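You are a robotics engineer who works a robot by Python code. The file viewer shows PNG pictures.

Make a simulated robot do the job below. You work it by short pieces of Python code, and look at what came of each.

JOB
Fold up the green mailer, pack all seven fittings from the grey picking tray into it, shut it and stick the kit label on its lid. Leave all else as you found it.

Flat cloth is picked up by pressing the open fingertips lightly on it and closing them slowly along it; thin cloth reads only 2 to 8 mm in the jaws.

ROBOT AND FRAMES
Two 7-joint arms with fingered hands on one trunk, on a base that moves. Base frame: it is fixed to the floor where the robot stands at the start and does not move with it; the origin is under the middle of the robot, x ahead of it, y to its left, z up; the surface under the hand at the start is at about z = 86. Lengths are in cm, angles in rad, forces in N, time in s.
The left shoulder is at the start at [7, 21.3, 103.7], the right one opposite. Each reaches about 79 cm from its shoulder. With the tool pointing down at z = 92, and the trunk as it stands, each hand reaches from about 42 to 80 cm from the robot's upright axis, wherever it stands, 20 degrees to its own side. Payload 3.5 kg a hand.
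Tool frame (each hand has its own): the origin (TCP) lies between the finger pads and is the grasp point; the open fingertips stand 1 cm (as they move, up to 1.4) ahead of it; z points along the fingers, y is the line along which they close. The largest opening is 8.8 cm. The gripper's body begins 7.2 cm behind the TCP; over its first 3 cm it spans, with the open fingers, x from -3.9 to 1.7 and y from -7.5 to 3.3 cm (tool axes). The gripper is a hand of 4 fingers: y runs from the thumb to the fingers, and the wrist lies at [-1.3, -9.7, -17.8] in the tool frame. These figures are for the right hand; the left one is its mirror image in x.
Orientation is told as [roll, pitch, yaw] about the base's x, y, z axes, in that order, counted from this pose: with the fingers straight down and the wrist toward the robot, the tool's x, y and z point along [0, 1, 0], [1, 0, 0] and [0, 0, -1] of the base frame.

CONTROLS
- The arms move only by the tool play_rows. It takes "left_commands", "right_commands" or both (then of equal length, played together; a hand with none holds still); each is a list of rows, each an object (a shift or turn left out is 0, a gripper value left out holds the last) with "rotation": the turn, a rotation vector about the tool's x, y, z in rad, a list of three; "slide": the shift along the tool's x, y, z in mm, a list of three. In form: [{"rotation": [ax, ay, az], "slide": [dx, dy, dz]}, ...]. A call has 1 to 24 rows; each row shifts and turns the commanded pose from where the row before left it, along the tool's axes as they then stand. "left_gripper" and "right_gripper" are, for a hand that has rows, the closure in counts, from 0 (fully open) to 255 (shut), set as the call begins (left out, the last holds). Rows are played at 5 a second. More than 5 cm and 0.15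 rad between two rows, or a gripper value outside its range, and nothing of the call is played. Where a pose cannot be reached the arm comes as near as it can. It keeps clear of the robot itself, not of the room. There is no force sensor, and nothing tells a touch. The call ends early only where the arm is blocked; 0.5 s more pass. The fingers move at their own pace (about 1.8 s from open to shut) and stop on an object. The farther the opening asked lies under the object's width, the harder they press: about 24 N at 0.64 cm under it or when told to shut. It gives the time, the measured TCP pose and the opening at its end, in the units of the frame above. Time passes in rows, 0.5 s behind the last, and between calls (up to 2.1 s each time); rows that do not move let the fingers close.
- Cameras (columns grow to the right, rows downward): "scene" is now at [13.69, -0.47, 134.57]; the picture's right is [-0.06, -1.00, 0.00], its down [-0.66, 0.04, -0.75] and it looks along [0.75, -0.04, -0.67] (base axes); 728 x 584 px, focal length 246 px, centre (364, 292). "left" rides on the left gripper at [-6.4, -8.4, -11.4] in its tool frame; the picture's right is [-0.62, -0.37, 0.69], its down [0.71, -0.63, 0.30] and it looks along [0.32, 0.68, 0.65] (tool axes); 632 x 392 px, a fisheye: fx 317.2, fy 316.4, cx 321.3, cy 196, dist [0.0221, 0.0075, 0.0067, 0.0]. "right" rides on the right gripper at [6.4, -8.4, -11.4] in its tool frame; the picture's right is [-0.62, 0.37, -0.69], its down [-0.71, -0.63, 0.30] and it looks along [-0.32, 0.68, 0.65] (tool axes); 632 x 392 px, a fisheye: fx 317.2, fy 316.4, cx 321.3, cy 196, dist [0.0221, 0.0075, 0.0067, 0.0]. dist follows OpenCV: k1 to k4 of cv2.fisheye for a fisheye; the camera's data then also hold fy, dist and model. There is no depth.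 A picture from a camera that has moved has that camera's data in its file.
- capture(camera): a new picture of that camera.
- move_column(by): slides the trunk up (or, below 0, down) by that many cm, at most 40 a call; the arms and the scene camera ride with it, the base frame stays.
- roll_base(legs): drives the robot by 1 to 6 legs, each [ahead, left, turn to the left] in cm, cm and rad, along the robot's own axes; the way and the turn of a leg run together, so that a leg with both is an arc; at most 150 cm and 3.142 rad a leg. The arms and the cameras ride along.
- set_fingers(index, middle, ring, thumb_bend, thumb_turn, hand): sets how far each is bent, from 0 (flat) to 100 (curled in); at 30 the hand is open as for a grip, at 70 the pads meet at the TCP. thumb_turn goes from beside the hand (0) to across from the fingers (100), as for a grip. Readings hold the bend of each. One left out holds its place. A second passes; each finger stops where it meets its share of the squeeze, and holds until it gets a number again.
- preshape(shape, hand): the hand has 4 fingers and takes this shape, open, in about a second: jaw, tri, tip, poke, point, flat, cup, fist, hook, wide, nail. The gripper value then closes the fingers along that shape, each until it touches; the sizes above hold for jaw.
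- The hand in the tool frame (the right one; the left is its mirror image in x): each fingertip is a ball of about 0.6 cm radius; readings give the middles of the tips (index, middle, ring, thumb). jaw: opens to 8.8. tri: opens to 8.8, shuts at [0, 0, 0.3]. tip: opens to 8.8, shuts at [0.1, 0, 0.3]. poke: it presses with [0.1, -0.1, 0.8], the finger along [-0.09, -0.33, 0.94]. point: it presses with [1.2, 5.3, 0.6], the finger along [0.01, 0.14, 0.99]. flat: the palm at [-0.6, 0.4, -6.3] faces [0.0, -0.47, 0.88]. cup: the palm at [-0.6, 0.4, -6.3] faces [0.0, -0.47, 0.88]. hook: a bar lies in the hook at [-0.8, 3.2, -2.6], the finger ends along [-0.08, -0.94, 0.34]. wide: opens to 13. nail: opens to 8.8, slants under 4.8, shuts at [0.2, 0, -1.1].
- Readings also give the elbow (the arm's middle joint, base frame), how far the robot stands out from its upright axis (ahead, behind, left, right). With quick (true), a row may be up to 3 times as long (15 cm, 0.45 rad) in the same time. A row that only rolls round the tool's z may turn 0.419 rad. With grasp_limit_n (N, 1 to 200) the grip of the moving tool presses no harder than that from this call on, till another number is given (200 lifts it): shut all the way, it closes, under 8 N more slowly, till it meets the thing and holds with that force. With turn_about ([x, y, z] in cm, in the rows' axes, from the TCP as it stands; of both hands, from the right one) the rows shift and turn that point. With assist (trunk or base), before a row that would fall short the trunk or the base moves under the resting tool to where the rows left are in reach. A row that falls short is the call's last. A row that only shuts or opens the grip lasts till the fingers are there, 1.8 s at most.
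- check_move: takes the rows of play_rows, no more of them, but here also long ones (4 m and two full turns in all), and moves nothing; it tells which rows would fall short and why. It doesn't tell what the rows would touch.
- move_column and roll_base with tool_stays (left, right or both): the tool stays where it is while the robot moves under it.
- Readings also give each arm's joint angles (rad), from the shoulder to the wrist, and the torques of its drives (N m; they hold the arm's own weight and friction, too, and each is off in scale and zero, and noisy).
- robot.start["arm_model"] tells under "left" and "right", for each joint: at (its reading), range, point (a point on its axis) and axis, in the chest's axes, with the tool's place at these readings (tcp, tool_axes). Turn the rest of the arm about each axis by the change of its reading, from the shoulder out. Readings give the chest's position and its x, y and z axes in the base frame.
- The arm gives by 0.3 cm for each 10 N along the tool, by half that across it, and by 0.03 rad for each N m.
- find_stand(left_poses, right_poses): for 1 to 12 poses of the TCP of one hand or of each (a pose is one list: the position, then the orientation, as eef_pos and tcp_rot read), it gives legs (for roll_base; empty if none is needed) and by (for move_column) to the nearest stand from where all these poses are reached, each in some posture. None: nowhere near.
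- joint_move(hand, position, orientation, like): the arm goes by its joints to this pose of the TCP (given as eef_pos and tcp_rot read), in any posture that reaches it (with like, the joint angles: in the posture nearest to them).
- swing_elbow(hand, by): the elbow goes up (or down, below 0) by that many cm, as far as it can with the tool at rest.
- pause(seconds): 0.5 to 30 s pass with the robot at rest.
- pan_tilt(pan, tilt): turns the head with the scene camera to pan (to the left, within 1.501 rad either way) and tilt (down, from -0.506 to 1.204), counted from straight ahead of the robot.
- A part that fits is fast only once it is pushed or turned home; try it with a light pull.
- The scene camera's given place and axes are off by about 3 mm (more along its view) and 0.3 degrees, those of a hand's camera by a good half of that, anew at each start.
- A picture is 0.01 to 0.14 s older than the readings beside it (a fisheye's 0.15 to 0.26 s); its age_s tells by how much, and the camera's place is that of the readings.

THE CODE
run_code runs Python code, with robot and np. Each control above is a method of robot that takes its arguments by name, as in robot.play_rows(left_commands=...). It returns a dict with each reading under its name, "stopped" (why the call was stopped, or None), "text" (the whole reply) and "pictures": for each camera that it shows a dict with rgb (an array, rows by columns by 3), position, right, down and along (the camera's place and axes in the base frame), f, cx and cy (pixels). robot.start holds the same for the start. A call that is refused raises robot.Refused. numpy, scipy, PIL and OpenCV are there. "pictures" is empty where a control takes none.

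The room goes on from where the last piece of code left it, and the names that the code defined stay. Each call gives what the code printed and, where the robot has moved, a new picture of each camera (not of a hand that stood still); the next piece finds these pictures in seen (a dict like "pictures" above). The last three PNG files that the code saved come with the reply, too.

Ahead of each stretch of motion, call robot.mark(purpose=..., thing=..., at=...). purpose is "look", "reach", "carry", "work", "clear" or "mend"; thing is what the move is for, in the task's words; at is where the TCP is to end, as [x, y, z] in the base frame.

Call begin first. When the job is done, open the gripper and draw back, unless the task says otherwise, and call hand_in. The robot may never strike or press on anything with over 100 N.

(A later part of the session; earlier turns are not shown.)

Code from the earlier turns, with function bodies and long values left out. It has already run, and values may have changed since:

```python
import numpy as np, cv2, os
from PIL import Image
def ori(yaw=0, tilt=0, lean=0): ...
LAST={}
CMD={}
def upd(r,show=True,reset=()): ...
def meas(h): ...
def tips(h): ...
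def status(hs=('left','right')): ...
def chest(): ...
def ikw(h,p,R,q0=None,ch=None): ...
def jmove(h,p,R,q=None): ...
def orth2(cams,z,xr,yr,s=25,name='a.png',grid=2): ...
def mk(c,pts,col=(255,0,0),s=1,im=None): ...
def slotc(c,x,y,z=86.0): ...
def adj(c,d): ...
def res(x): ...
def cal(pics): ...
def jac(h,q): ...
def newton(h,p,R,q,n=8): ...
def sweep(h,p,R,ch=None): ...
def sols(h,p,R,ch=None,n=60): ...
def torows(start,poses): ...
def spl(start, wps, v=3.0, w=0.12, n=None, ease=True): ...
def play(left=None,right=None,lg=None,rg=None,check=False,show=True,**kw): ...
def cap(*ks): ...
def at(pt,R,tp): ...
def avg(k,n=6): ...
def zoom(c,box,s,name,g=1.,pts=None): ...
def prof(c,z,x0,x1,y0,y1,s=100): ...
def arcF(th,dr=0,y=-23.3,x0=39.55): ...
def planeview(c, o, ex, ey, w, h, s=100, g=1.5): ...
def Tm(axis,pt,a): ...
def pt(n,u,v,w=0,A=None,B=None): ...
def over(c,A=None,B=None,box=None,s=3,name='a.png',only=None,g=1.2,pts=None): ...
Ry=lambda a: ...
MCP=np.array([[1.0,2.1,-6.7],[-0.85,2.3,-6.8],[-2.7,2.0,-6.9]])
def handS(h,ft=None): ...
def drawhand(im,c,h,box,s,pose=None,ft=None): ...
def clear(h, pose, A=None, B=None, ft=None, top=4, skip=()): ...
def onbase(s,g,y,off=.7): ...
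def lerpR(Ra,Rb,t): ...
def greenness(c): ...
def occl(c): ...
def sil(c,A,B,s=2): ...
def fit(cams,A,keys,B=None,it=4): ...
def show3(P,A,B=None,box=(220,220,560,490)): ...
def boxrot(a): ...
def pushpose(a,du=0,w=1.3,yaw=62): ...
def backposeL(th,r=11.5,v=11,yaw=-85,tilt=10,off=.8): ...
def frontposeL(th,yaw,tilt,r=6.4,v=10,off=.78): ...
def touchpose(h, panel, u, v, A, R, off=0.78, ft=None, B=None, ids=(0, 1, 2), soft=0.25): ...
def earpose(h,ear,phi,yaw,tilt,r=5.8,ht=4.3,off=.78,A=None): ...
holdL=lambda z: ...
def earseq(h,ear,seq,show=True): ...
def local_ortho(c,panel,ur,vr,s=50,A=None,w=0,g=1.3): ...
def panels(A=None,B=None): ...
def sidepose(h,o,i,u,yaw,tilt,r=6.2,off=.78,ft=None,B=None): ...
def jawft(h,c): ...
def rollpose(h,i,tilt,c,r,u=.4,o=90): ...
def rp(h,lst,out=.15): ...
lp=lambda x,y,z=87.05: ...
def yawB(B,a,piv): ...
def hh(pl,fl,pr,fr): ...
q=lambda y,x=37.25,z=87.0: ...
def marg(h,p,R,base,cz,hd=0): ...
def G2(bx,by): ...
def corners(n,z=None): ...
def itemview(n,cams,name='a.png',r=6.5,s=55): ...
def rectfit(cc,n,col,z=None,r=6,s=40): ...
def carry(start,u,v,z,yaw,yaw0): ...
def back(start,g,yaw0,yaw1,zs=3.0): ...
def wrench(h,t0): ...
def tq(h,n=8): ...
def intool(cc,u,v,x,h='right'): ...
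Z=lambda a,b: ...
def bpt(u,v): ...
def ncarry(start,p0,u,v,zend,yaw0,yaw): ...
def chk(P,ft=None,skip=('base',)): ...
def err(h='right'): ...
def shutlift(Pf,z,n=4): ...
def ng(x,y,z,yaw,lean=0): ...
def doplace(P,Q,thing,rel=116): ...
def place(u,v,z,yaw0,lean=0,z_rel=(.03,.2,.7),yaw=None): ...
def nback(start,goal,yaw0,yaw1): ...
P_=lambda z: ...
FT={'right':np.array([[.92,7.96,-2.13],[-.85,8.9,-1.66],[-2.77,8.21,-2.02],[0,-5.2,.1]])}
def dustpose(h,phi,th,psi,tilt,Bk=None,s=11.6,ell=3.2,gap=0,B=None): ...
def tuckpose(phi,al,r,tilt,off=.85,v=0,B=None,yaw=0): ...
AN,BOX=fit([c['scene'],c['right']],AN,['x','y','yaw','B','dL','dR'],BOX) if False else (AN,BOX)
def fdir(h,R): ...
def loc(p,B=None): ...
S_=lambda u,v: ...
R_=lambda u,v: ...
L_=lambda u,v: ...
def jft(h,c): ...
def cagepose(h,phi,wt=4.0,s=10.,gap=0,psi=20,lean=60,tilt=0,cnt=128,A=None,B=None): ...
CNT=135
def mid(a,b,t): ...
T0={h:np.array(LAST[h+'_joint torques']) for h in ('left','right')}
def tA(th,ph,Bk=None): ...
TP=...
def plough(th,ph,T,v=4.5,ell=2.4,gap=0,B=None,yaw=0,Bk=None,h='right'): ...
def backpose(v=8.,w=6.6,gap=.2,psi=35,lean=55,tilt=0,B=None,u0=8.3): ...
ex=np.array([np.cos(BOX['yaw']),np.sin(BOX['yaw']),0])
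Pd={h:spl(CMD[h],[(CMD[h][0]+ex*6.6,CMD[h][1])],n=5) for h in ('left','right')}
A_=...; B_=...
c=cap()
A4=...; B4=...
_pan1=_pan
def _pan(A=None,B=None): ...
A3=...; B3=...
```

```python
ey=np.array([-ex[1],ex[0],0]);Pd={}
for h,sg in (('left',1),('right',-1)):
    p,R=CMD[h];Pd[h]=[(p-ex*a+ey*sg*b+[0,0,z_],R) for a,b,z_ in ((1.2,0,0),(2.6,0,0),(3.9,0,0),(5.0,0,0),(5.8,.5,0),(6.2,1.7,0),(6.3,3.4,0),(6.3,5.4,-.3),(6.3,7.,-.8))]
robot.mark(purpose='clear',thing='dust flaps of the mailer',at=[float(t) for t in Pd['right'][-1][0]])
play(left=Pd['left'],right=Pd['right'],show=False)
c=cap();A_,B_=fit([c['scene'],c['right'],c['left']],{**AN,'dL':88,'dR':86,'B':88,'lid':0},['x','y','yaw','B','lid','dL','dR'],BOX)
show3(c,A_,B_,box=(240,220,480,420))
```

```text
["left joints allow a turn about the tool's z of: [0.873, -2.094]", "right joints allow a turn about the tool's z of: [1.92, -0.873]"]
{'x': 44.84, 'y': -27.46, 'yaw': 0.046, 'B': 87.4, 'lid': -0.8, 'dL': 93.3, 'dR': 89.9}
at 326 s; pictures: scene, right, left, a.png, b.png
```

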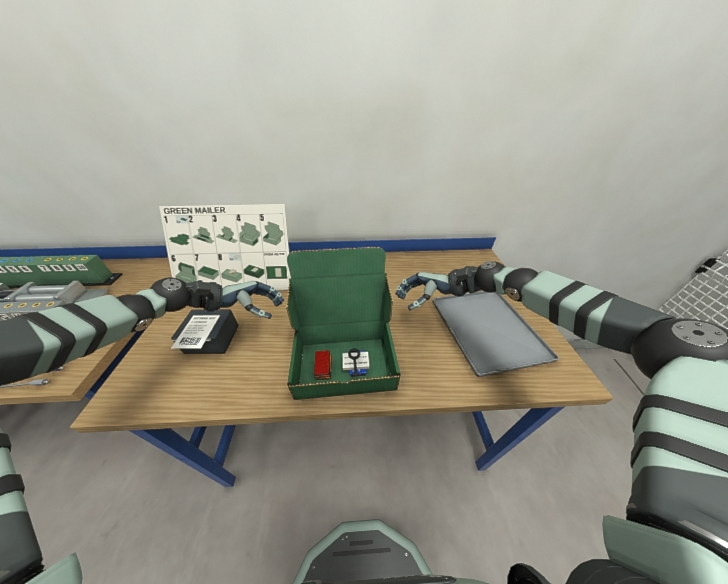

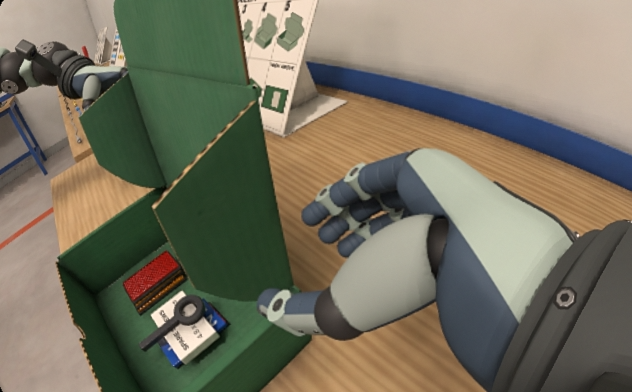

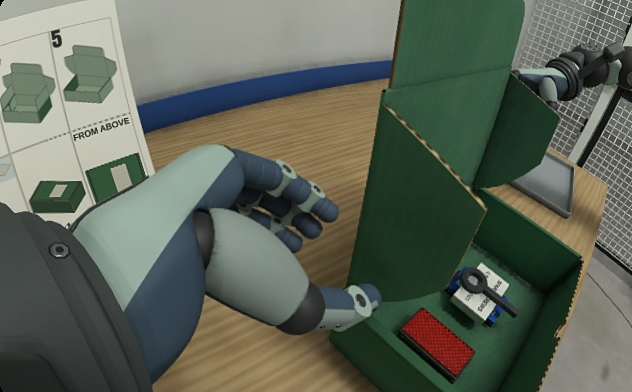

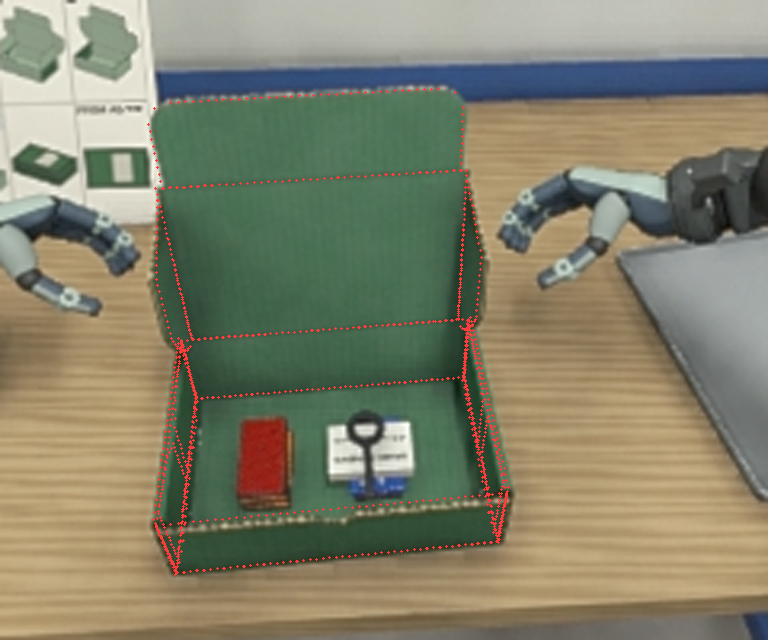

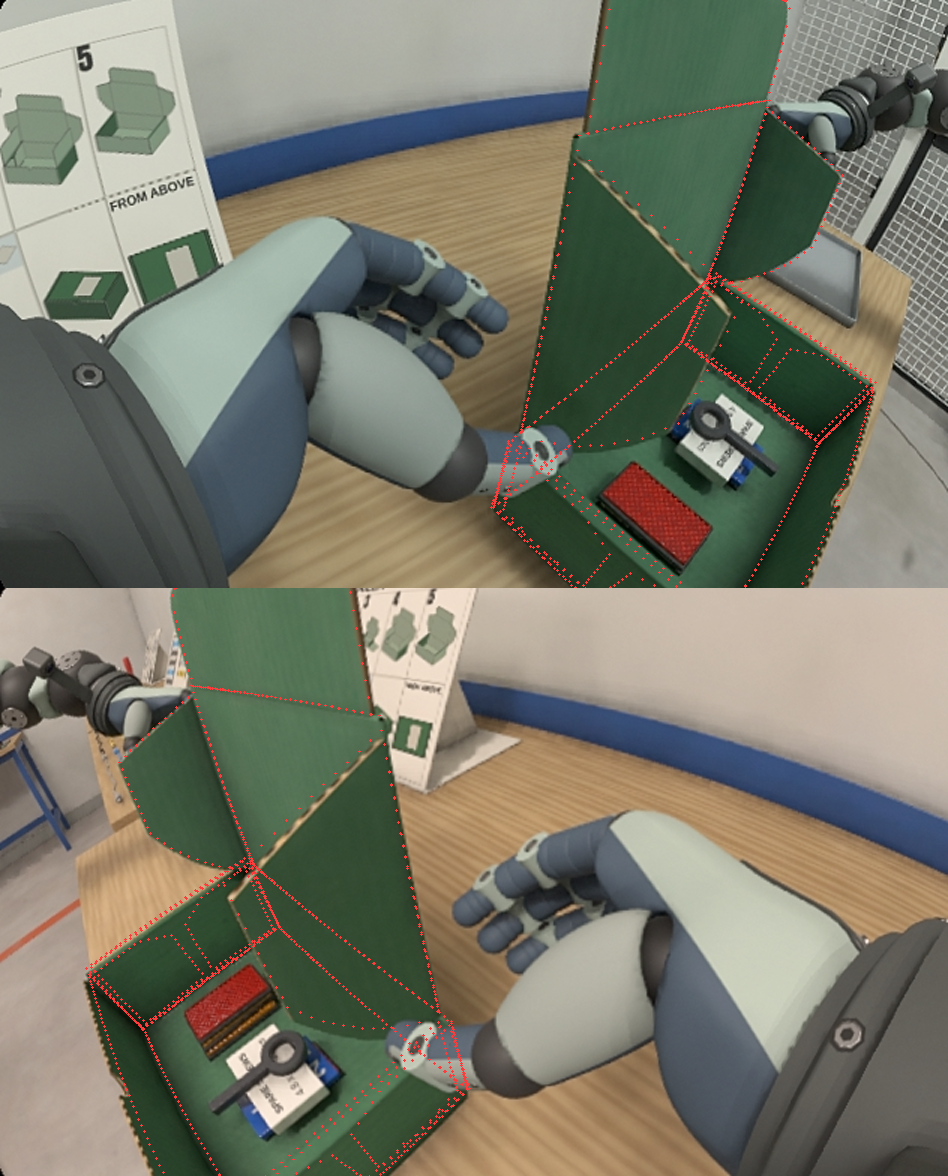

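```python
BOX.update(B_);AN.update(B=87.4,lid=-.8,dL=91,dR=88)
yb=np.degrees(BOX['yaw'])
PS=[('right',plough(*t,yaw=8)[0]) for t in (TP[0],TP[6],TP[9],TP[12],TP[14])]+[('left',backpose(v=8.6,psi=30,w=6.2,gap=.3)),('left',(np.array([49,13,93.]),ori(0,58))),('left',(np.array([40,-28,97.]),ori(yb,62))),('right',(np.array([43,-29,94.]),ori(50,0)))]
for bs,cz,hd in (((-6.6,-30.4),115.7,-.2),((-12,-30.4),115.7,0),((-12,-30.4),115.7,-.15),((-12,-30.4),122,-.15),((-15,-30.4),115.7,-.2),((-12,-24),115.7,0),((-12,-20),115.7,0),((-12,-24),115.7,-.15),((-14,-24),110,-.1)):
    print(bs,cz,hd,[marg(h,*P,bs,cz,hd) for h,P in PS])
```

```text
(-6.6, -30.4) 115.7 -0.2 ['0.33', '0.35', '0.19', '0.15', '0.15', '1.06', '0.58', 'X2', '0.53']
(-12, -30.4) 115.7 0 ['0.45', '0.40', '0.23', '0.08', '0.08', '0.78', '0.59', '0.03', '0.71']
(-12, -30.4) 115.7 -0.15 ['0.39', '0.50', '0.33', '0.05', '0.05', '1.02', '0.48', 'X1', '0.50']
(-12, -30.4) 122 -0.15 ['0.42', '0.41', '0.43', '0.41', '0.42', '0.83', '0.41', 'X1', '0.49']
(-15, -30.4) 115.7 -0.2 ['0.30', '0.45', '0.46', '0.11', '0.10', '0.83', '0.50', '0.00', '0.34']
(-12, -24) 115.7 0 ['0.56', '0.28', '0.14', '0.18', '0.19', '0.88', '0.55', '0.04', '0.88']
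(-12, -20) 115.7 0 ['0.59', '0.20', '0.05', '0.08', '0.09', '0.83', '0.52', '0.06', '0.85']
(-12, -24) 115.7 -0.15 ['0.59', '0.41', '0.25', '0.20', '0.20', '1.12', '0.45', 'X1', '0.66']
(-14, -24) 110 -0.1 ['0.58', '0.40', '0.27', '0.29', '0.29', '0.99', '0.64', '0.06', '0.69']
at 326 s; pictures: none, as the robot has not moved
```

```python
for yw in (8,16,24): print(yw,[marg('right',*plough(*t,yaw=yw)[0],(-12.3,-30.),115.7,-.15) for t in TP[::2]])
robot.mark(purpose='reach',thing='tuck flap of the mailer',at=[float(t) for t in CMD['right'][0]])
r=upd(robot.roll_base(legs=[[-5.7,0,-.15]],tool_stays='both'),True,reset=('left','right'));print(LAST['robot x, y, heading'],LAST['chest position'])
```

```text
8 ['0.39', '0.45', '0.53', '0.52', '0.40', '0.31', '0.06', '0.06']
16 ['0.52', '0.54', '0.57', '0.51', '0.39', '0.35', '0.23', '0.23']
24 ['0.61', '0.66', '0.53', '0.49', '0.37', '0.35', '0.38', '0.39']
left [ 51.27 -10.87 103.3 ] [-0.962, 0.005, -0.31] err [0. 0. 0.] [0. 0. 0.] w 4.11 jaw [52.0, 51.0, 51.0, 50.0, 100.0]
   tips [[53.58, -12.22, 103.53], [53.9, -11.43, 102.39], [54.23, -10.48, 101.39], [48.6, -10.11, 103.13]] q [2.087, 0.888, 0.429, 1.211, -0.442, -0.803, -0.098] el [19.22, 9.41, 122.85]
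right [ 52.7  -43.52 103.23] [0.967, 0.001, 0.39] err [0. 0. 0.] [0. 0. 0.] w 4.11 jaw [52.0, 52.0, 52.0, 51.0, 100.0]
   tips [[54.9, -42.11, 103.48], [55.2, -42.85, 102.2], [55.71, -43.68, 101.32], [50.22, -44.46, 103.17]] q [1.644, 0.257, 1.096, 0.546, 0.024, -1.101, -0.377] el [19.74, -61.32, 116.37]
[-11.98, -30.02, -0.149] [-11.73, -29.99, 115.55]
at 328 s; pictures: scene, right
```

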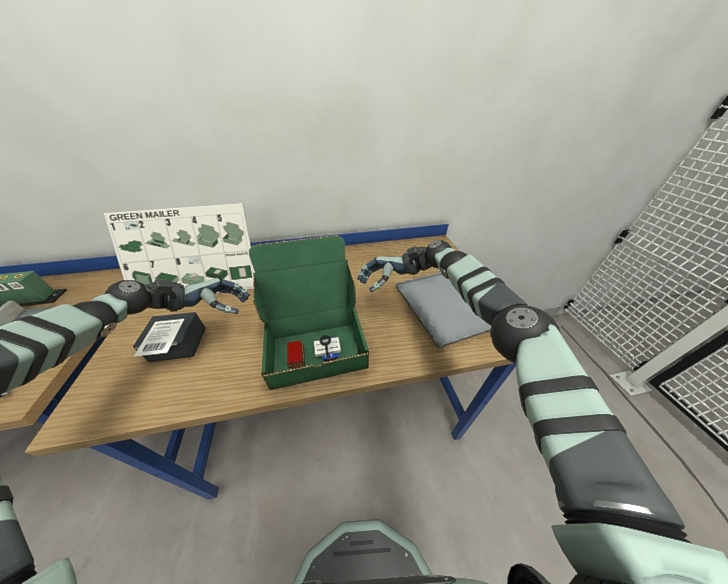

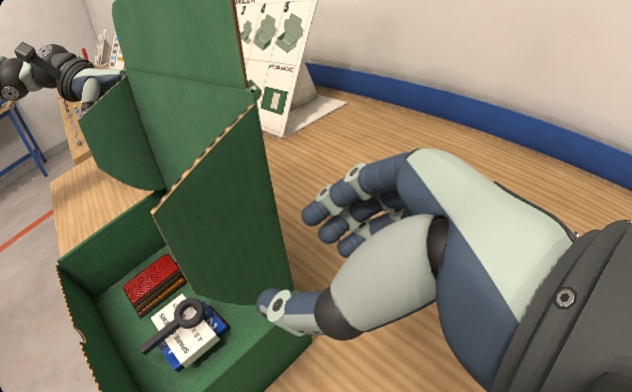

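```python
c=cap();A_,B_=fit([c['scene'],c['right'],c['left']],AN,['x','y','yaw','B','lid'],BOX);BOX.update(B_);AN.update(B=A_['B'],lid=A_['lid']);yb=np.degrees(BOX['yaw'])
def plough(th,ph,T,yaw=8,lean=-7,v=6.,ell=2.4,gap=0,B=None,Bk=None,h='right',face=False):
    A=tA(th,ph,Bk);R=ori(np.degrees((B or BOX)['yaw'])+yaw,T,lean);d=R@(FT[h][1]-MCP[1]);d/=np.linalg.norm(d)
    Tm_=panels(A,B)['tuck'][0];ev=Tm_[:3,1];d-=ev*(d@ev);d/=np.linalg.norm(d);nf=Tm_[:3,2];nn=np.cross(d,ev);nn*=np.sign(nn[2])
    tipE=pt('tuck',39.1,v,-.08,A,B)+nn*(.68+gap)+d*ell;tipF=pt('tuck',39.1-ell,v,-.16-.6-gap,A,B)
    return at(tipE if (tipE-tipF)@nf<0 and th+ph<120 else tipF,R,FT[h][1]),A
th0=AN['B']+AN['lid']-90;print(th0)
GR=plough(th0,0,38,gap=1.2,Bk=AN['B'])[0];s=CMD['right']
WR=[(np.array([47.5,-43.5,107.5]),mid(s[1],GR[1],.27)),(np.array([43.5,-36,112.5]),mid(s[1],GR[1],.6)),(np.array([45.5,-26.5,114.]),mid(s[1],GR[1],.92)),GR]
PR=spl(s,WR,v=4,w=.125);n=len(PR)
GL=backpose(v=7.8,psi=36,w=6.2,gap=.25);s=CMD['left']
WL=[(GL[0]+[1.2,5.5,4.5],mid(s[1],GL[1],.6)),(GL[0]+[1.1,3.2,.6],GL[1]),(GL[0]+[.8,.5,0],GL[1]),GL]
PL=spl(s,WL,n=n)
for i in range(n):
    t=min(1,(i+1)*.2/.95)
    print(PR[i][0].round(1),clear('right',PR[i],AN,ft=FT['right'],top=2),'|',PL[i][0].round(1),clear('left',PL[i],AN,ft=jft('left',CNT*(1-t)),top=2))
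play(left=PL,right=PR,check=True)
```

```text
{'x': 44.99, 'y': -27.43, 'yaw': 0.045, 'B': 86.6, 'lid': 0.1}
-3.358798041896989
[ 51.3 -43.5 104.2] index/dR-:4.9 index/lid-:4.9 | [ 51.3 -10.8 102.4] index_tip/dL-:2.2 index_tip/lid-:2.3
[ 50.  -43.5 105.3] index_tip/dR-:3.8 index_tip/lid-:3.8 | [ 51.3 -10.7 101.4] index_tip/dL-:2.2 index_tip/lid-:2.3
[ 48.6 -43.5 106.4] index_tip/dR-:3.0 index_tip/lid-:3.0 | [ 51.3 -10.6 100.4] index_tip/dL-:2.3 index_tip/lid-:2.3
[ 47.3 -43.5 107.7] index_tip/lid+:3.2 index_tip/tuck+:3.2 | [ 51.3 -10.6  99.4] index_tip/dL-:2.4 index_tip/lid-:2.4
[ 46.  -42.5 109.1] index_tip/tuck+:2.8 middle_tip/tuck+:3.2 | [ 51.3 -10.6  98.2] index_tip/dL-:2.5 index_tip/lid-:2.5
[ 44.6 -40.2 110.7] middle_tip/tuck+:2.1 index_tip/tuck+:3.1 | [ 51.2 -10.6  97.1] index_tip/dL-:2.4 index_tip/lid-:2.4
[ 43.7 -37.4 112. ] middle_tip/tuck+:2.9 ring_tip/tuck+:3.3 | [ 51.2 -10.7  95.9] index_tip/dL-:2.2 index_tip/lid-:2.2
[ 43.5 -34.8 112.8] middle_tip/tuck+:3.4 ring_tip/tuck+:3.7 | [ 51.2 -11.2  94.5] index_tip/B-:1.6 index_tip/lid-:1.7
[ 43.9 -32.1 113.4] middle_tip/tuck+:3.8 ring_tip/tuck+:3.9 | [ 51.2 -12.   93.4] index_tip/B-:1.3 index/B-:1.4
[ 44.5 -29.5 113.8] middle_tip/tuck+:4.0 ring_tip/tuck+:4.1 | [ 51.1 -12.8  92.8] index/B-:1.2 index_tip/B-:1.2
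[ 45.3 -27.1 114. ] middle_tip/tuck+:4.1 ring_tip/tuck+:4.2 | [ 51.1 -13.8  92.4] index/B-:1.1 index_tip/B-:1.1
[ 46.4 -25.2 113.8] middle_tip/tuck+:3.5 ring_tip/tuck+:3.6 | [ 51.  -14.8  92.2] index/B-:1.0 index_tip/B-:1.0
[ 48.6 -23.5 113. ] ring_tip/tuck+:2.1 middle_tip/tuck+:2.3 | [ 50.8 -15.6  92.1] index/B-:0.8 index_tip/B-:0.8
[ 51.2 -22.  111.9] ring/tuck+:1.1 middle/tuck-:1.2 | [ 50.  -16.1  92.1] index/B-:0.0 index_tip/B-:-0.0
every row is in reach
left fingertips at the last pose, as now bent (base frame): [[51.8, -17.9, 92.4], [52.3, -17.3, 91.2], [52.9, -16.4, 90.3], [47.6, -14.7, 92.0]]
right fingertips at the last pose, as now bent (base frame): [[53.0, -21.0, 113.2], [53.3, -22.5, 113.3], [53.4, -23.7, 113.8], [49.0, -22.6, 110.0]]
at 328 s; pictures: scene
```

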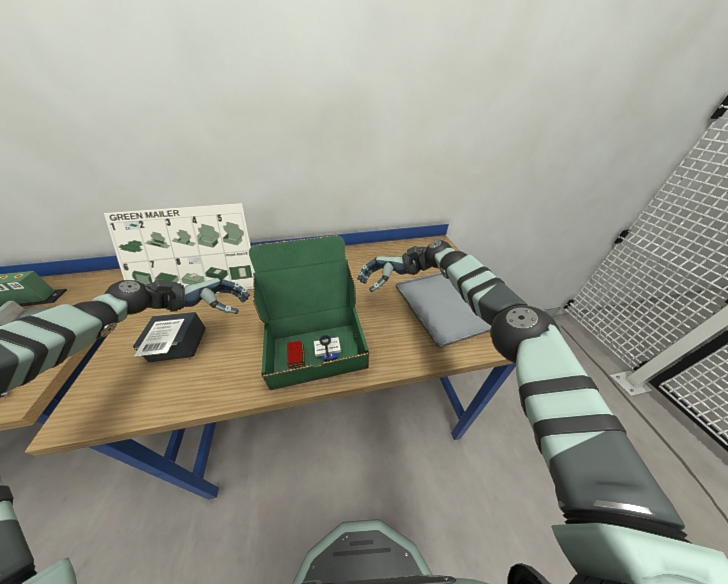

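```python
robot.mark(purpose='reach',thing='tuck flap of the mailer',at=[float(t) for t in GR[0]])
upd(robot.set_fingers(index=0,middle=0,ring=0,thumb_bend=30,thumb_turn=100,hand='right'),False)
play(left=PL,right=PR,lg=0)
T0={h:np.array(LAST[h+'_joint torques']) for h in ('left','right')}
c=cap();A_,B_=fit([c['scene'],c['right'],c['left']],AN,['x','y','yaw','B','lid'],BOX);show3(c,A_,B_,box=(220,200,460,400))
for h in ('left','right'): print(LAST[h+'_fingertips'],clear(h,meas(h),A_,B_),loc(tips(h),B_).round(1).tolist())
```

```text
["left joints allow a turn about the tool's z of: [0.349, -1.92]", "right joints allow a turn about the tool's z of: [0.0, -1.745]"]
left [ 49.86 -16.    92.28] [-0.961, 0.0, -0.579] err [-0.18  0.05  0.15] [-0.001  0.001  0.005] w 8.31 jaw [30.0, 30.0, 30.0, 34.0, 98.0]
   tips [[53.76, -19.1, 92.63], [54.15, -18.47, 91.33], [54.81, -17.59, 90.4], [45.66, -13.27, 92.26]] q [1.559, 0.714, 0.747, 0.84, -0.595, -1.018, -0.194] el [23.72, 3.99, 113.46]
right [ 50.58 -22.06 111.8 ] [-0.16, -0.66, 0.278] err [-0.61 -0.07 -0.12] [-0.003 -0.004 -0.004] w 11.86 fingers [0.0, 0.0, 0.0, 32.0, 100.0]
   tips [[55.37, -19.35, 118.33], [56.47, -21.03, 118.75], [56.03, -22.99, 118.72], [46.86, -23.16, 108.68]] q [2.269, -0.29, 1.007, 1.347, 0.761, 0.496, -0.244] el [14.96, -44.65, 132.26]
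{'x': 44.75, 'y': -27.58, 'yaw': 0.034, 'B': 85.6, 'lid': 1.2}
[[-0.55, 4.96, 0.18], [0.94, 4.94, 0.31], [2.33, 5.01, -0.05], [0.01, -5.01, 0.02]] index_tip/B-:-0.2 index/B-:-0.0 index/lid-:0.1 middle_tip/B-:0.3 [[9.3, 8.2, 6.4], [9.7, 8.8, 5.1], [10.4, 9.6, 4.2], [1.4, 14.3, 6.1]]
[[0.98, 8.23, -2.06], [-0.91, 8.96, -1.72], [-2.74, 8.18, -2.0], [-0.02, -4.98, 0.09]] index/tuck+:0.6 index_tip/tuck-:0.9 middle/tuck+:1.0 ring/tuck-:1.1 [[10.9, 7.9, 32.1], [11.9, 6.1, 32.5], [11.4, 4.2, 32.5], [2.3, 4.3, 22.5]]
at 334 s; pictures: scene, right, left, a.png, b.png
```

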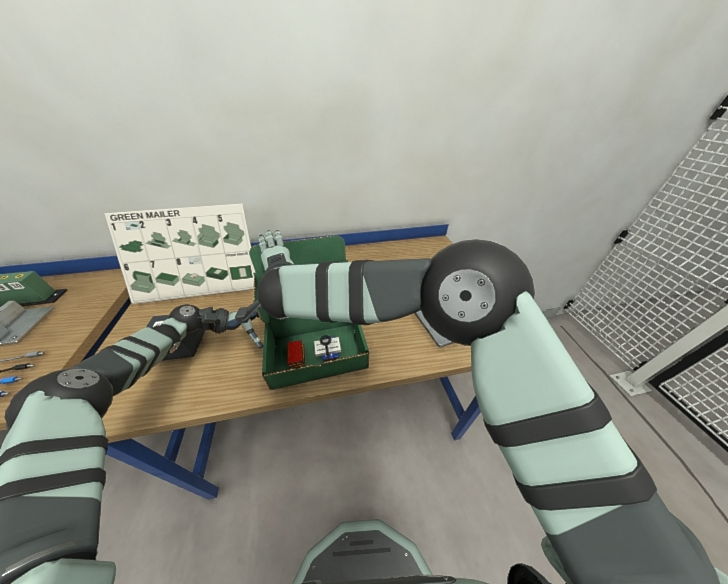

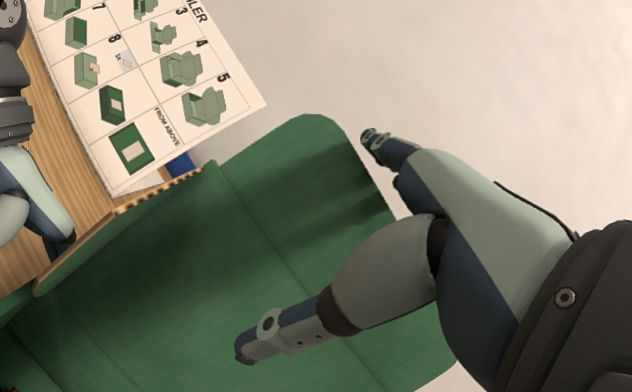

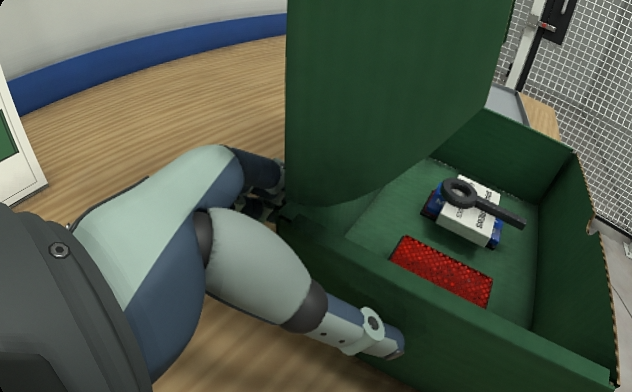

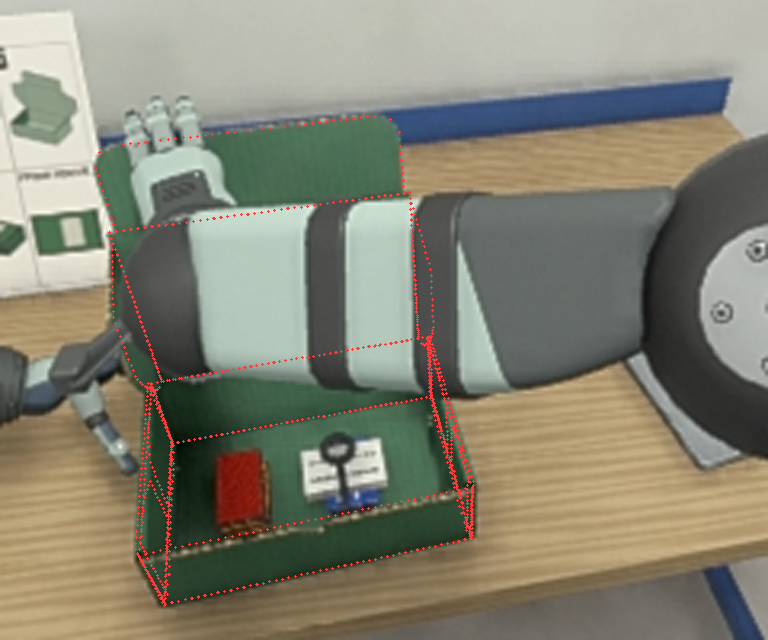

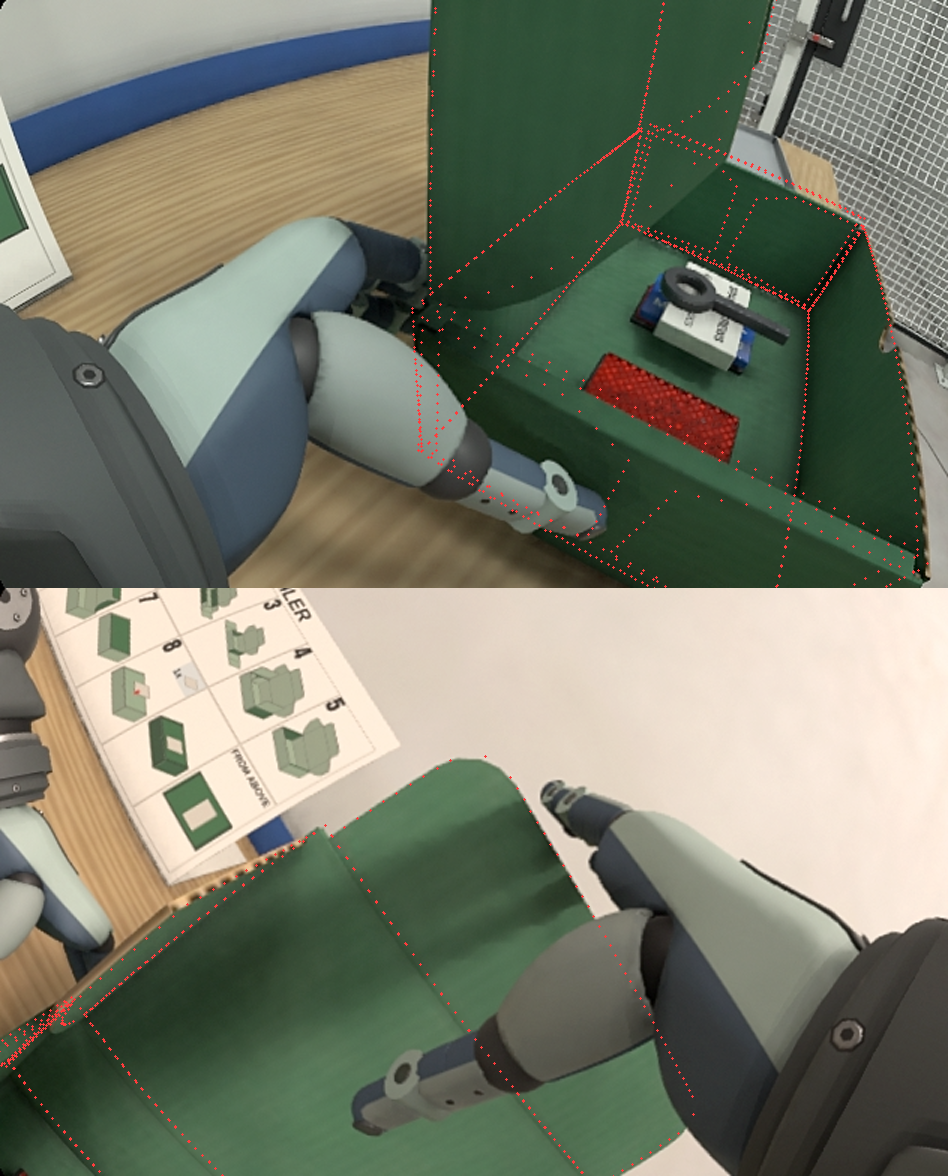

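```python
CMD['right']=meas('right');FT['right']=np.array([[.98,8.25,-2.1],[-.9,8.98,-1.72],[-2.74,8.18,-2.],[0,-5.25,.1]])
BOX.update(x=44.9,y=-27.5,yaw=.041)
def tA(th,ph,Bk=None):
    Bk=float(np.clip(88+th*.3,86.5,91.5)) if Bk is None else Bk
    return {**AN,'B':Bk,'lid':90+th-Bk,'tuck':ph,'dL':91,'dR':88}
E1=[(-3,0,37,9,.2),(0,0,37,8,-.12),(5,2,38,8,-.2),(10,8,40,8,-.22),(13,18,43,8,-.3),(13,34,45,8,-.3)]
E2=[(13,48,46,8,-.25),(13,62,46,9,-.2),(15,76,45,10,-.2),(19,86,42,11,-.2),(25,90,38,13,-.2),(32,93,34,15,-.2),(39,96,30,17,-.2),(46,99,26,19,-.2),(52,101,22,20,-.2),(58,103,18,21,-.2)]
E3=[(62,104,15,22,-.2),(65,104,13,22,-.2),(68,102,12,22,-.2),(70,100,11,22,-.2)]
mk=lambda E,**k:[plough(th,ph,T,yaw=yw,lean=-1,gap=g,**k)[0] for th,ph,T,yw,g in E]
P=mk(E1+E2+E3)
for q_,e in zip(P,E1+E2+E3): print(e,q_[0].round(1),clear('right',q_,tA(*e[:2]),ft=FT['right'],top=4),hh(CMD['left'],None,q_,FT['right']))
play(right=P,check=True)
```

```text
(-3, 0, 37, 9, 0.2) [ 50.8 -21.4 111.1] ring/tuck+:0.0 index/tuck-:0.1 middle/tuck-:0.2 index_tip/tuck-:0.8 (14.1, 'cam', 'thumb_tip')
(0, 0, 37, 8, -0.12) [ 49.4 -21.4 110.9] ring/tuck+:-0.3 index/tuck-:-0.2 middle/tuck-:-0.1 index_tip/tuck-:0.7 (13.9, 'cam', 'thumb_tip')
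(5, 2, 38, 8, -0.2) [ 47.1 -21.5 110.6] ring/tuck-:-0.4 index/tuck-:-0.2 middle/tuck-:-0.1 index_tip/tuck-:0.7 (14.2, 'cam', 'thumb_tip')
(10, 8, 40, 8, -0.22) [ 44.4 -21.6 110. ] ring/tuck-:-0.4 index/tuck-:-0.2 middle/tuck-:-0.2 index_tip/tuck-:0.7 (14.7, 'cam', 'thumb_tip')
(13, 18, 43, 8, -0.3) [ 42.4 -21.6 108.9] ring/tuck-:-0.5 index/tuck-:-0.3 middle/tuck-:-0.2 index_tip/tuck-:0.6 (15.3, 'cam', 'thumb_tip')
(13, 34, 45, 8, -0.3) [ 41.1 -21.6 107.6] ring/tuck-:-0.5 index/tuck-:-0.3 middle/tuck-:-0.3 index_tip/tuck-:0.5 (14.8, 'cam', 'index_tip')
(13, 48, 46, 8, -0.25) [ 40.2 -21.6 106.3] ring/tuck-:-0.5 index/tuck-:-0.3 middle/tuck-:-0.2 index_tip/tuck-:0.4 (14.1, 'cam', 'index_tip')
(13, 62, 46, 9, -0.2) [ 39.5 -21.7 104.7] ring/tuck-:-0.5 index/tuck-:-0.3 middle/tuck-:-0.2 index_tip/tuck-:0.2 (13.5, 'cam', 'index_tip')
(15, 76, 45, 10, -0.2) [ 38.6 -21.9 102.7] ring/tuck-:-0.5 index/tuck-:-0.3 index_tip/tuck-:-0.2 middle/tuck-:-0.2 (12.8, 'cam', 'index_tip')
(19, 86, 42, 11, -0.2) [ 37.3 -22.1 101.2] ring_tip/tuck-:-0.4 middle_tip/tuck-:-0.2 ring/tuck-:-0.2 index_tip/tuck-:-0.1 (12.6, 'cam', 'index_tip')
(25, 90, 38, 13, -0.2) [ 35.4 -22.5 100.2] ring_tip/tuck-:-0.3 middle_tip/tuck-:-0.2 index_tip/tuck-:0.1 ring/tuck-:0.1 (12.8, 'cam', 'index_tip')
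(32, 93, 34, 15, -0.2) [ 33.6 -22.9  99. ] middle_tip/tuck-:-0.2 ring_tip/tuck-:-0.2 index_tip/tuck-:0.4 middle/tuck-:0.4 (13.4, 'cam', 'index_tip')
(39, 96, 30, 17, -0.2) [ 32.1 -23.3  97.6] middle_tip/tuck-:-0.2 ring_tip/tuck-:-0.1 middle/tuck-:0.6 ring/tuck-:0.6 (14.0, 'cam', 'index_tip')
(46, 99, 26, 19, -0.2) [ 30.9 -23.7  96.2] middle_tip/tuck-:-0.2 ring_tip/tuck-:-0.1 middle/tuck-:0.7 ring/tuck-:0.8 (13.7, 'thumb_tip', 'middle_tip')
(52, 101, 22, 20, -0.2) [ 30. -24.  95.] middle_tip/tuck-:-0.2 ring_tip/tuck-:-0.1 middle/tuck-:0.7 ring/tuck-:0.8 (13.1, 'thumb_tip', 'middle_tip')
(58, 103, 18, 21, -0.2) [ 29.4 -24.2  93.9] middle_tip/tuck-:-0.2 ring_tip/tuck-:-0.1 middle/tuck-:0.8 ring/tuck-:0.8 (12.5, 'thumb_tip', 'middle_tip')
(62, 104, 15, 22, -0.2) [ 29.  -24.5  93.2] middle_tip/tuck-:-0.2 ring_tip/tuck-:-0.1 middle/tuck-:0.7 ring/tuck-:0.8 (12.1, 'thumb_tip', 'middle_tip')
(65, 104, 13, 22, -0.2) [ 28.8 -24.5  92.7] middle_tip/tuck-:-0.2 ring_tip/tuck-:-0.1 middle/tuck-:0.7 ring/tuck-:0.8 (11.9, 'thumb_tip', 'middle_tip')
(68, 102, 12, 22, -0.2) [ 28.5 -24.6  92. ] middle_tip/tuck-:-0.2 ring_tip/tuck-:-0.1 middle/tuck-:0.7 ring/tuck-:0.8 (11.9, 'thumb_tip', 'middle_tip')
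(70, 100, 11, 22, -0.2) [ 28.2 -24.6  91.6] middle_tip/tuck-:-0.2 ring_tip/tuck-:-0.1 middle_tip/F+:0.4 ring_tip/F+:0.5 (11.9, 'thumb_tip', 'middle_tip')
every row is in reach
right fingertips at the last pose, as now bent (base frame): [[35.1, -20.5, 95.4], [36.6, -21.9, 95.1], [36.6, -23.8, 95.3], [24.1, -26.7, 90.7]]
at 334 s; pictures: scene
```

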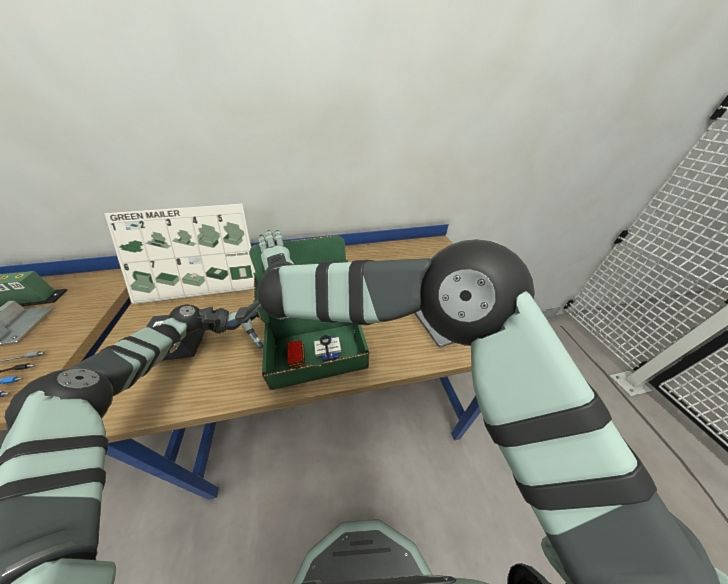

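```python
E1=[(-3,0,32,9,.15),(-1,0,31,8,-.15),(3,0,32,8,-.22),(8,4,36,8,-.25),(12,12,40,8,-.28),(13,24,43,8,-.3),(13,37,45,8,-.3)]
P=mk(E1,ell=3.0)
robot.mark(purpose='work',thing='tuck flap of the mailer',at=[float(t) for t in P[-1][0]])
play(right=P)
c=cap();A_,B_=fit([c['scene'],c['right'],c['left']],tA(13,37),['x','y','yaw','B','lid','tuck'],BOX);show3(c,A_,B_,box=(220,200,460,400))
for h in ('left','right'): print(LAST[h+'_fingertips'],clear(h,meas(h),A_,B_))
```

```text
Traceback (most recent call last):
  File "code190", line 5, in <module>
    play(right=P)
    ~~~~^^^^^^^^^
  File "code12", line 34, in play
    r=upd(robot.play_rows(**a,**kw),False)
          ~~~~~~~~~~~~~~~^^^^^^^^^^
Refused: row 1 steps farther than a row can; nothing moved
at 334 s; pictures: scene
```

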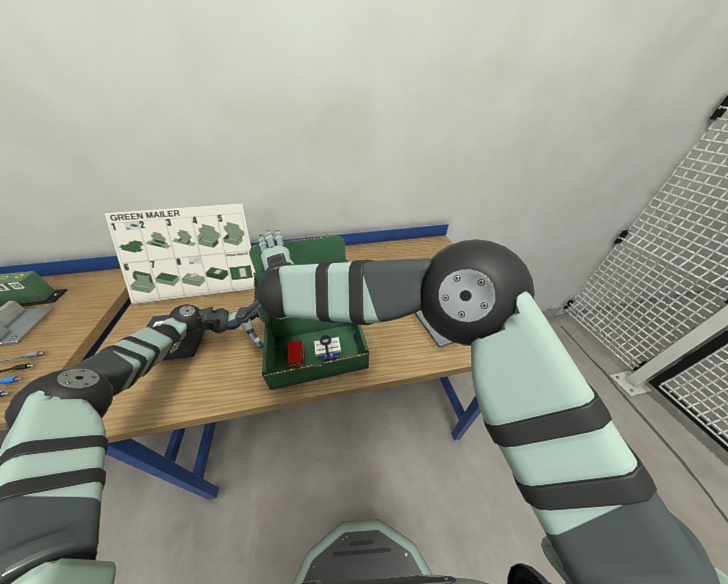

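```python
P=[plough(-3,0,35,yaw=9,lean=-4,gap=.55,ell=2.7)[0]]+mk(E1,ell=3.0)
play(right=P)
c=cap();A_,B_=fit([c['scene'],c['right'],c['left']],tA(13,37),['x','y','yaw','B','lid','tuck'],BOX);show3(c,A_,B_,box=(220,200,460,400))
for h in ('left','right'): print(LAST[h+'_fingertips'],clear(h,meas(h),A_,B_))
```

```text
["right joints allow a turn about the tool's z of: [0.0, -1.571]"]
right [ 41.32 -21.56 108.34] [-0.024, -0.818, 0.199] err [-0.12  0.03  0.9 ] [ 0.007 -0.032  0.001] w 12.02 fingers [0.0, 0.0, 0.0, 32.0, 100.0]
   tips [[45.07, -19.81, 115.97], [46.2, -21.44, 116.3], [45.81, -23.43, 116.32], [38.05, -22.24, 104.64]] q [2.215, -0.304, 1.147, 1.747, 1.187, 0.934, 0.29] el [15.62, -44.03, 130.98]
{'x': 44.99, 'y': -27.44, 'yaw': 0.041, 'B': 91.5, 'lid': 14.3, 'tuck': 17.8}
[[-0.55, 4.96, 0.18], [0.94, 4.94, 0.31], [2.33, 5.01, -0.05], [0.01, -5.01, 0.02]] index_tip/B-:0.2 index/B-:0.4 middle_tip/B-:0.6 index/lid-:0.7
[[0.92, 8.32, -2.3], [-0.89, 9.1, -1.91], [-2.78, 8.58, -2.45], [-0.02, -4.98, 0.09]] index/tuck-:-0.1 middle/tuck-:-0.0 ring/tuck-:0.1 index_tip/tuck-:0.2
at 336 s; pictures: scene, right, a.png, b.png
```

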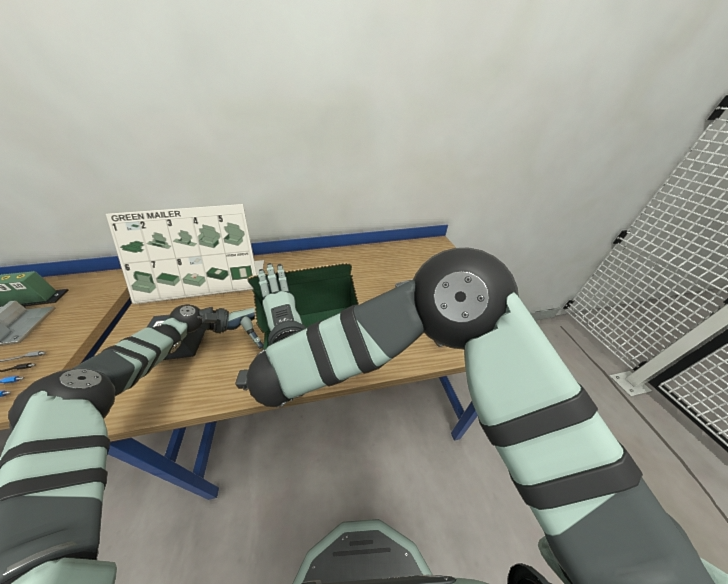

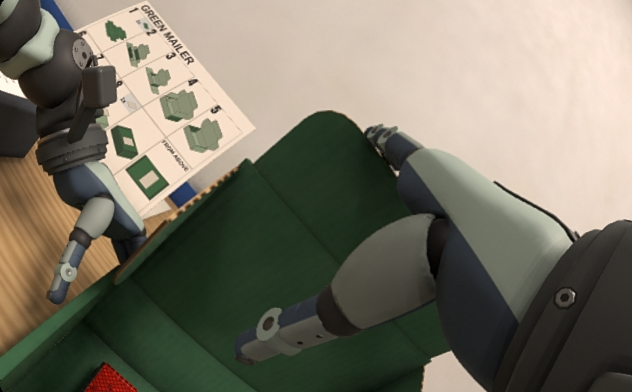

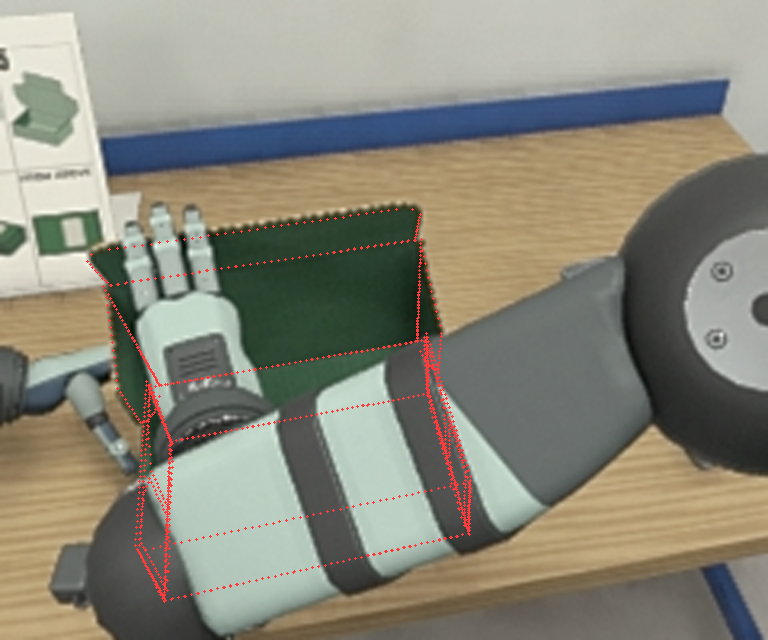

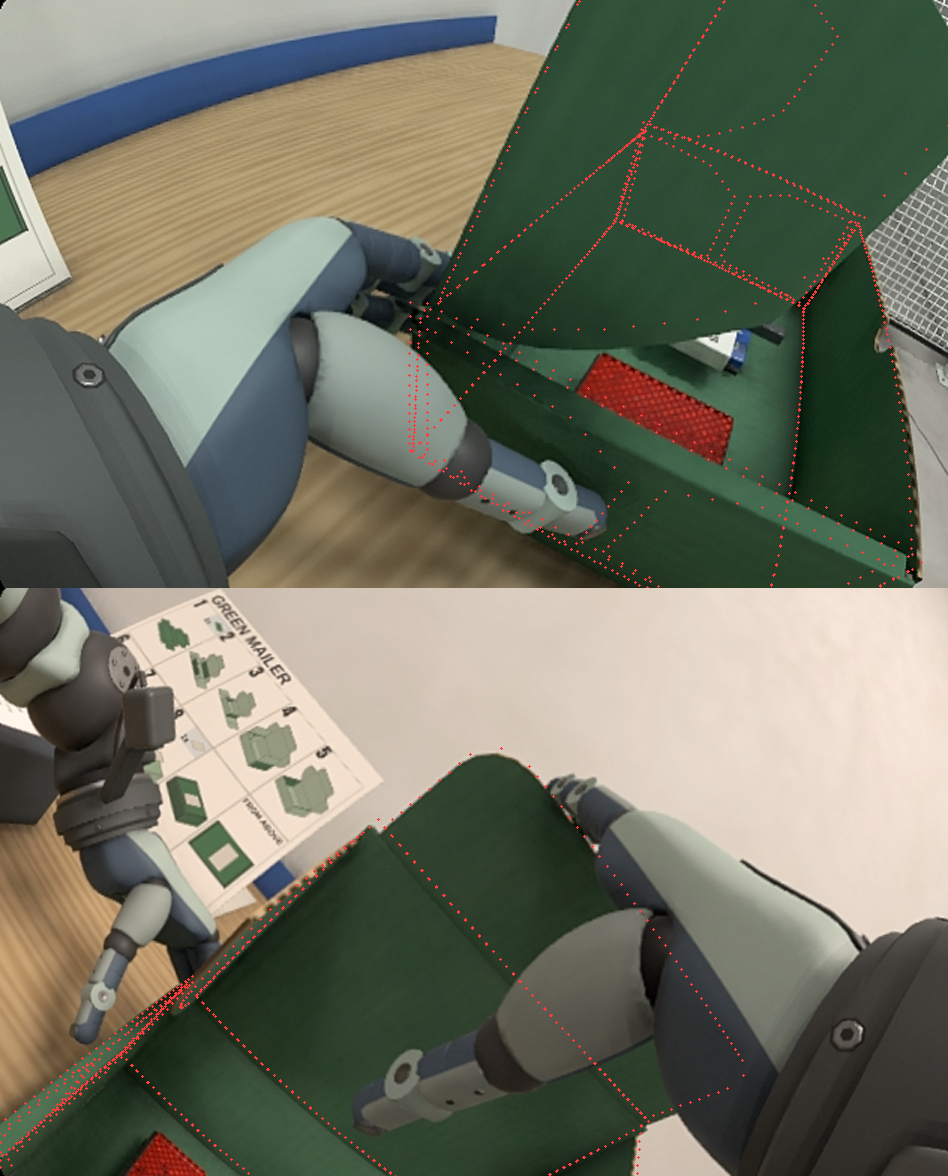

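```python
print(loc(tips('right'),B_).round(1).tolist(),loc(pt('tuck',39.1,0,0,A_,B_),B_).round(1))
BOX.update(B_)
E2=[(14,33,45,8,-1.25),(14,47,45,8,-1.25),(14,61,45,9,-1.2),(15,74,44,10,-1.1),(19,84,42,11,-1.0),(25,89,38,13,-.85),(32,92,34,15,-.7),(39,95,30,17,-.55),(45,98,26,19,-.45),(51,100,22,20,-.4),(55,101,20,21,-.35)]
def mk2(E,dl=0,**k):
    o=[]
    for th,ph,T,yw,g in E:
        rel=max(0,(th+ph)-(T+52));o.append(plough(th,ph,T,yaw=yw,lean=-1,gap=g,ell=1.8+dl+.6*np.radians(rel),**k)[0])
    return o
P=mk2(E2);print(CMD['right'][0].round(1),[q_[0].round(1).tolist() for q_ in P])
robot.mark(purpose='work',thing='tuck flap and lid of the mailer',at=[float(t) for t in P[-1][0]])
play(right=P)
c=cap();A_,B_=fit([c['scene'],c['right'],c['left']],tA(55,101),['x','y','yaw','B','lid','tuck'],BOX);show3(c,A_,B_,box=(220,240,460,440))
for h in ('left','right'): print(LAST[h+'_fingertips'],clear(h,meas(h),A_,B_))
```

```text
[[0.4, 7.6, 29.8], [1.5, 6.0, 30.1], [1.0, 4.0, 30.1], [-6.7, 5.5, 18.4]] [[-0.3  0.  29.1]]
[ 41.4 -21.6 107.4] [[40.4, -21.6, 106.5], [39.4, -21.6, 105.2], [38.8, -21.7, 103.6], [38.1, -21.9, 102.0], [37.0, -22.1, 100.5], [35.5, -22.4, 99.5], [33.8, -22.8, 98.5], [32.4, -23.2, 97.4], [31.3, -23.6, 96.4], [30.5, -23.9, 95.4], [30.0, -24.1, 94.7]]
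["right joints allow a turn about the tool's z of: [0.349, -2.443]"]
right [ 30.09 -23.97  95.05] [-0.015, -0.363, 0.422] err [0.11 0.14 0.34] [ 0.009 -0.011  0.009] w 11.82 fingers [0.0, 1.0, 0.0, 32.0, 100.0]
   tips [[35.89, -20.21, 99.9], [37.51, -21.63, 99.55], [37.61, -23.67, 99.82], [25.88, -25.88, 93.2]] q [2.04, -0.126, 1.176, 2.115, 1.047, 0.827, 0.096] el [18.25, -49.45, 127.41]
{'x': 45.27, 'y': -27.47, 'yaw': 0.037, 'B': 87.8, 'lid': 53.3, 'tuck': 101.0}
[[-0.42, 4.97, 0.19], [0.94, 4.94, 0.31], [2.33, 5.01, -0.05], [0.01, -5.01, 0.02]] index_tip/B-:-0.3 index/B-:-0.2 index/lid-:0.1 middle_tip/B-:0.1
[[1.02, 8.11, -2.12], [-0.92, 8.82, -1.45], [-2.83, 8.22, -1.94], [-0.02, -4.98, 0.09]] middle_tip/tuck-:0.3 ring_tip/tuck-:0.4 middle/tuck-:1.3 ring/tuck-:1.3
at 338 s; pictures: scene, right, a.png, b.png
```

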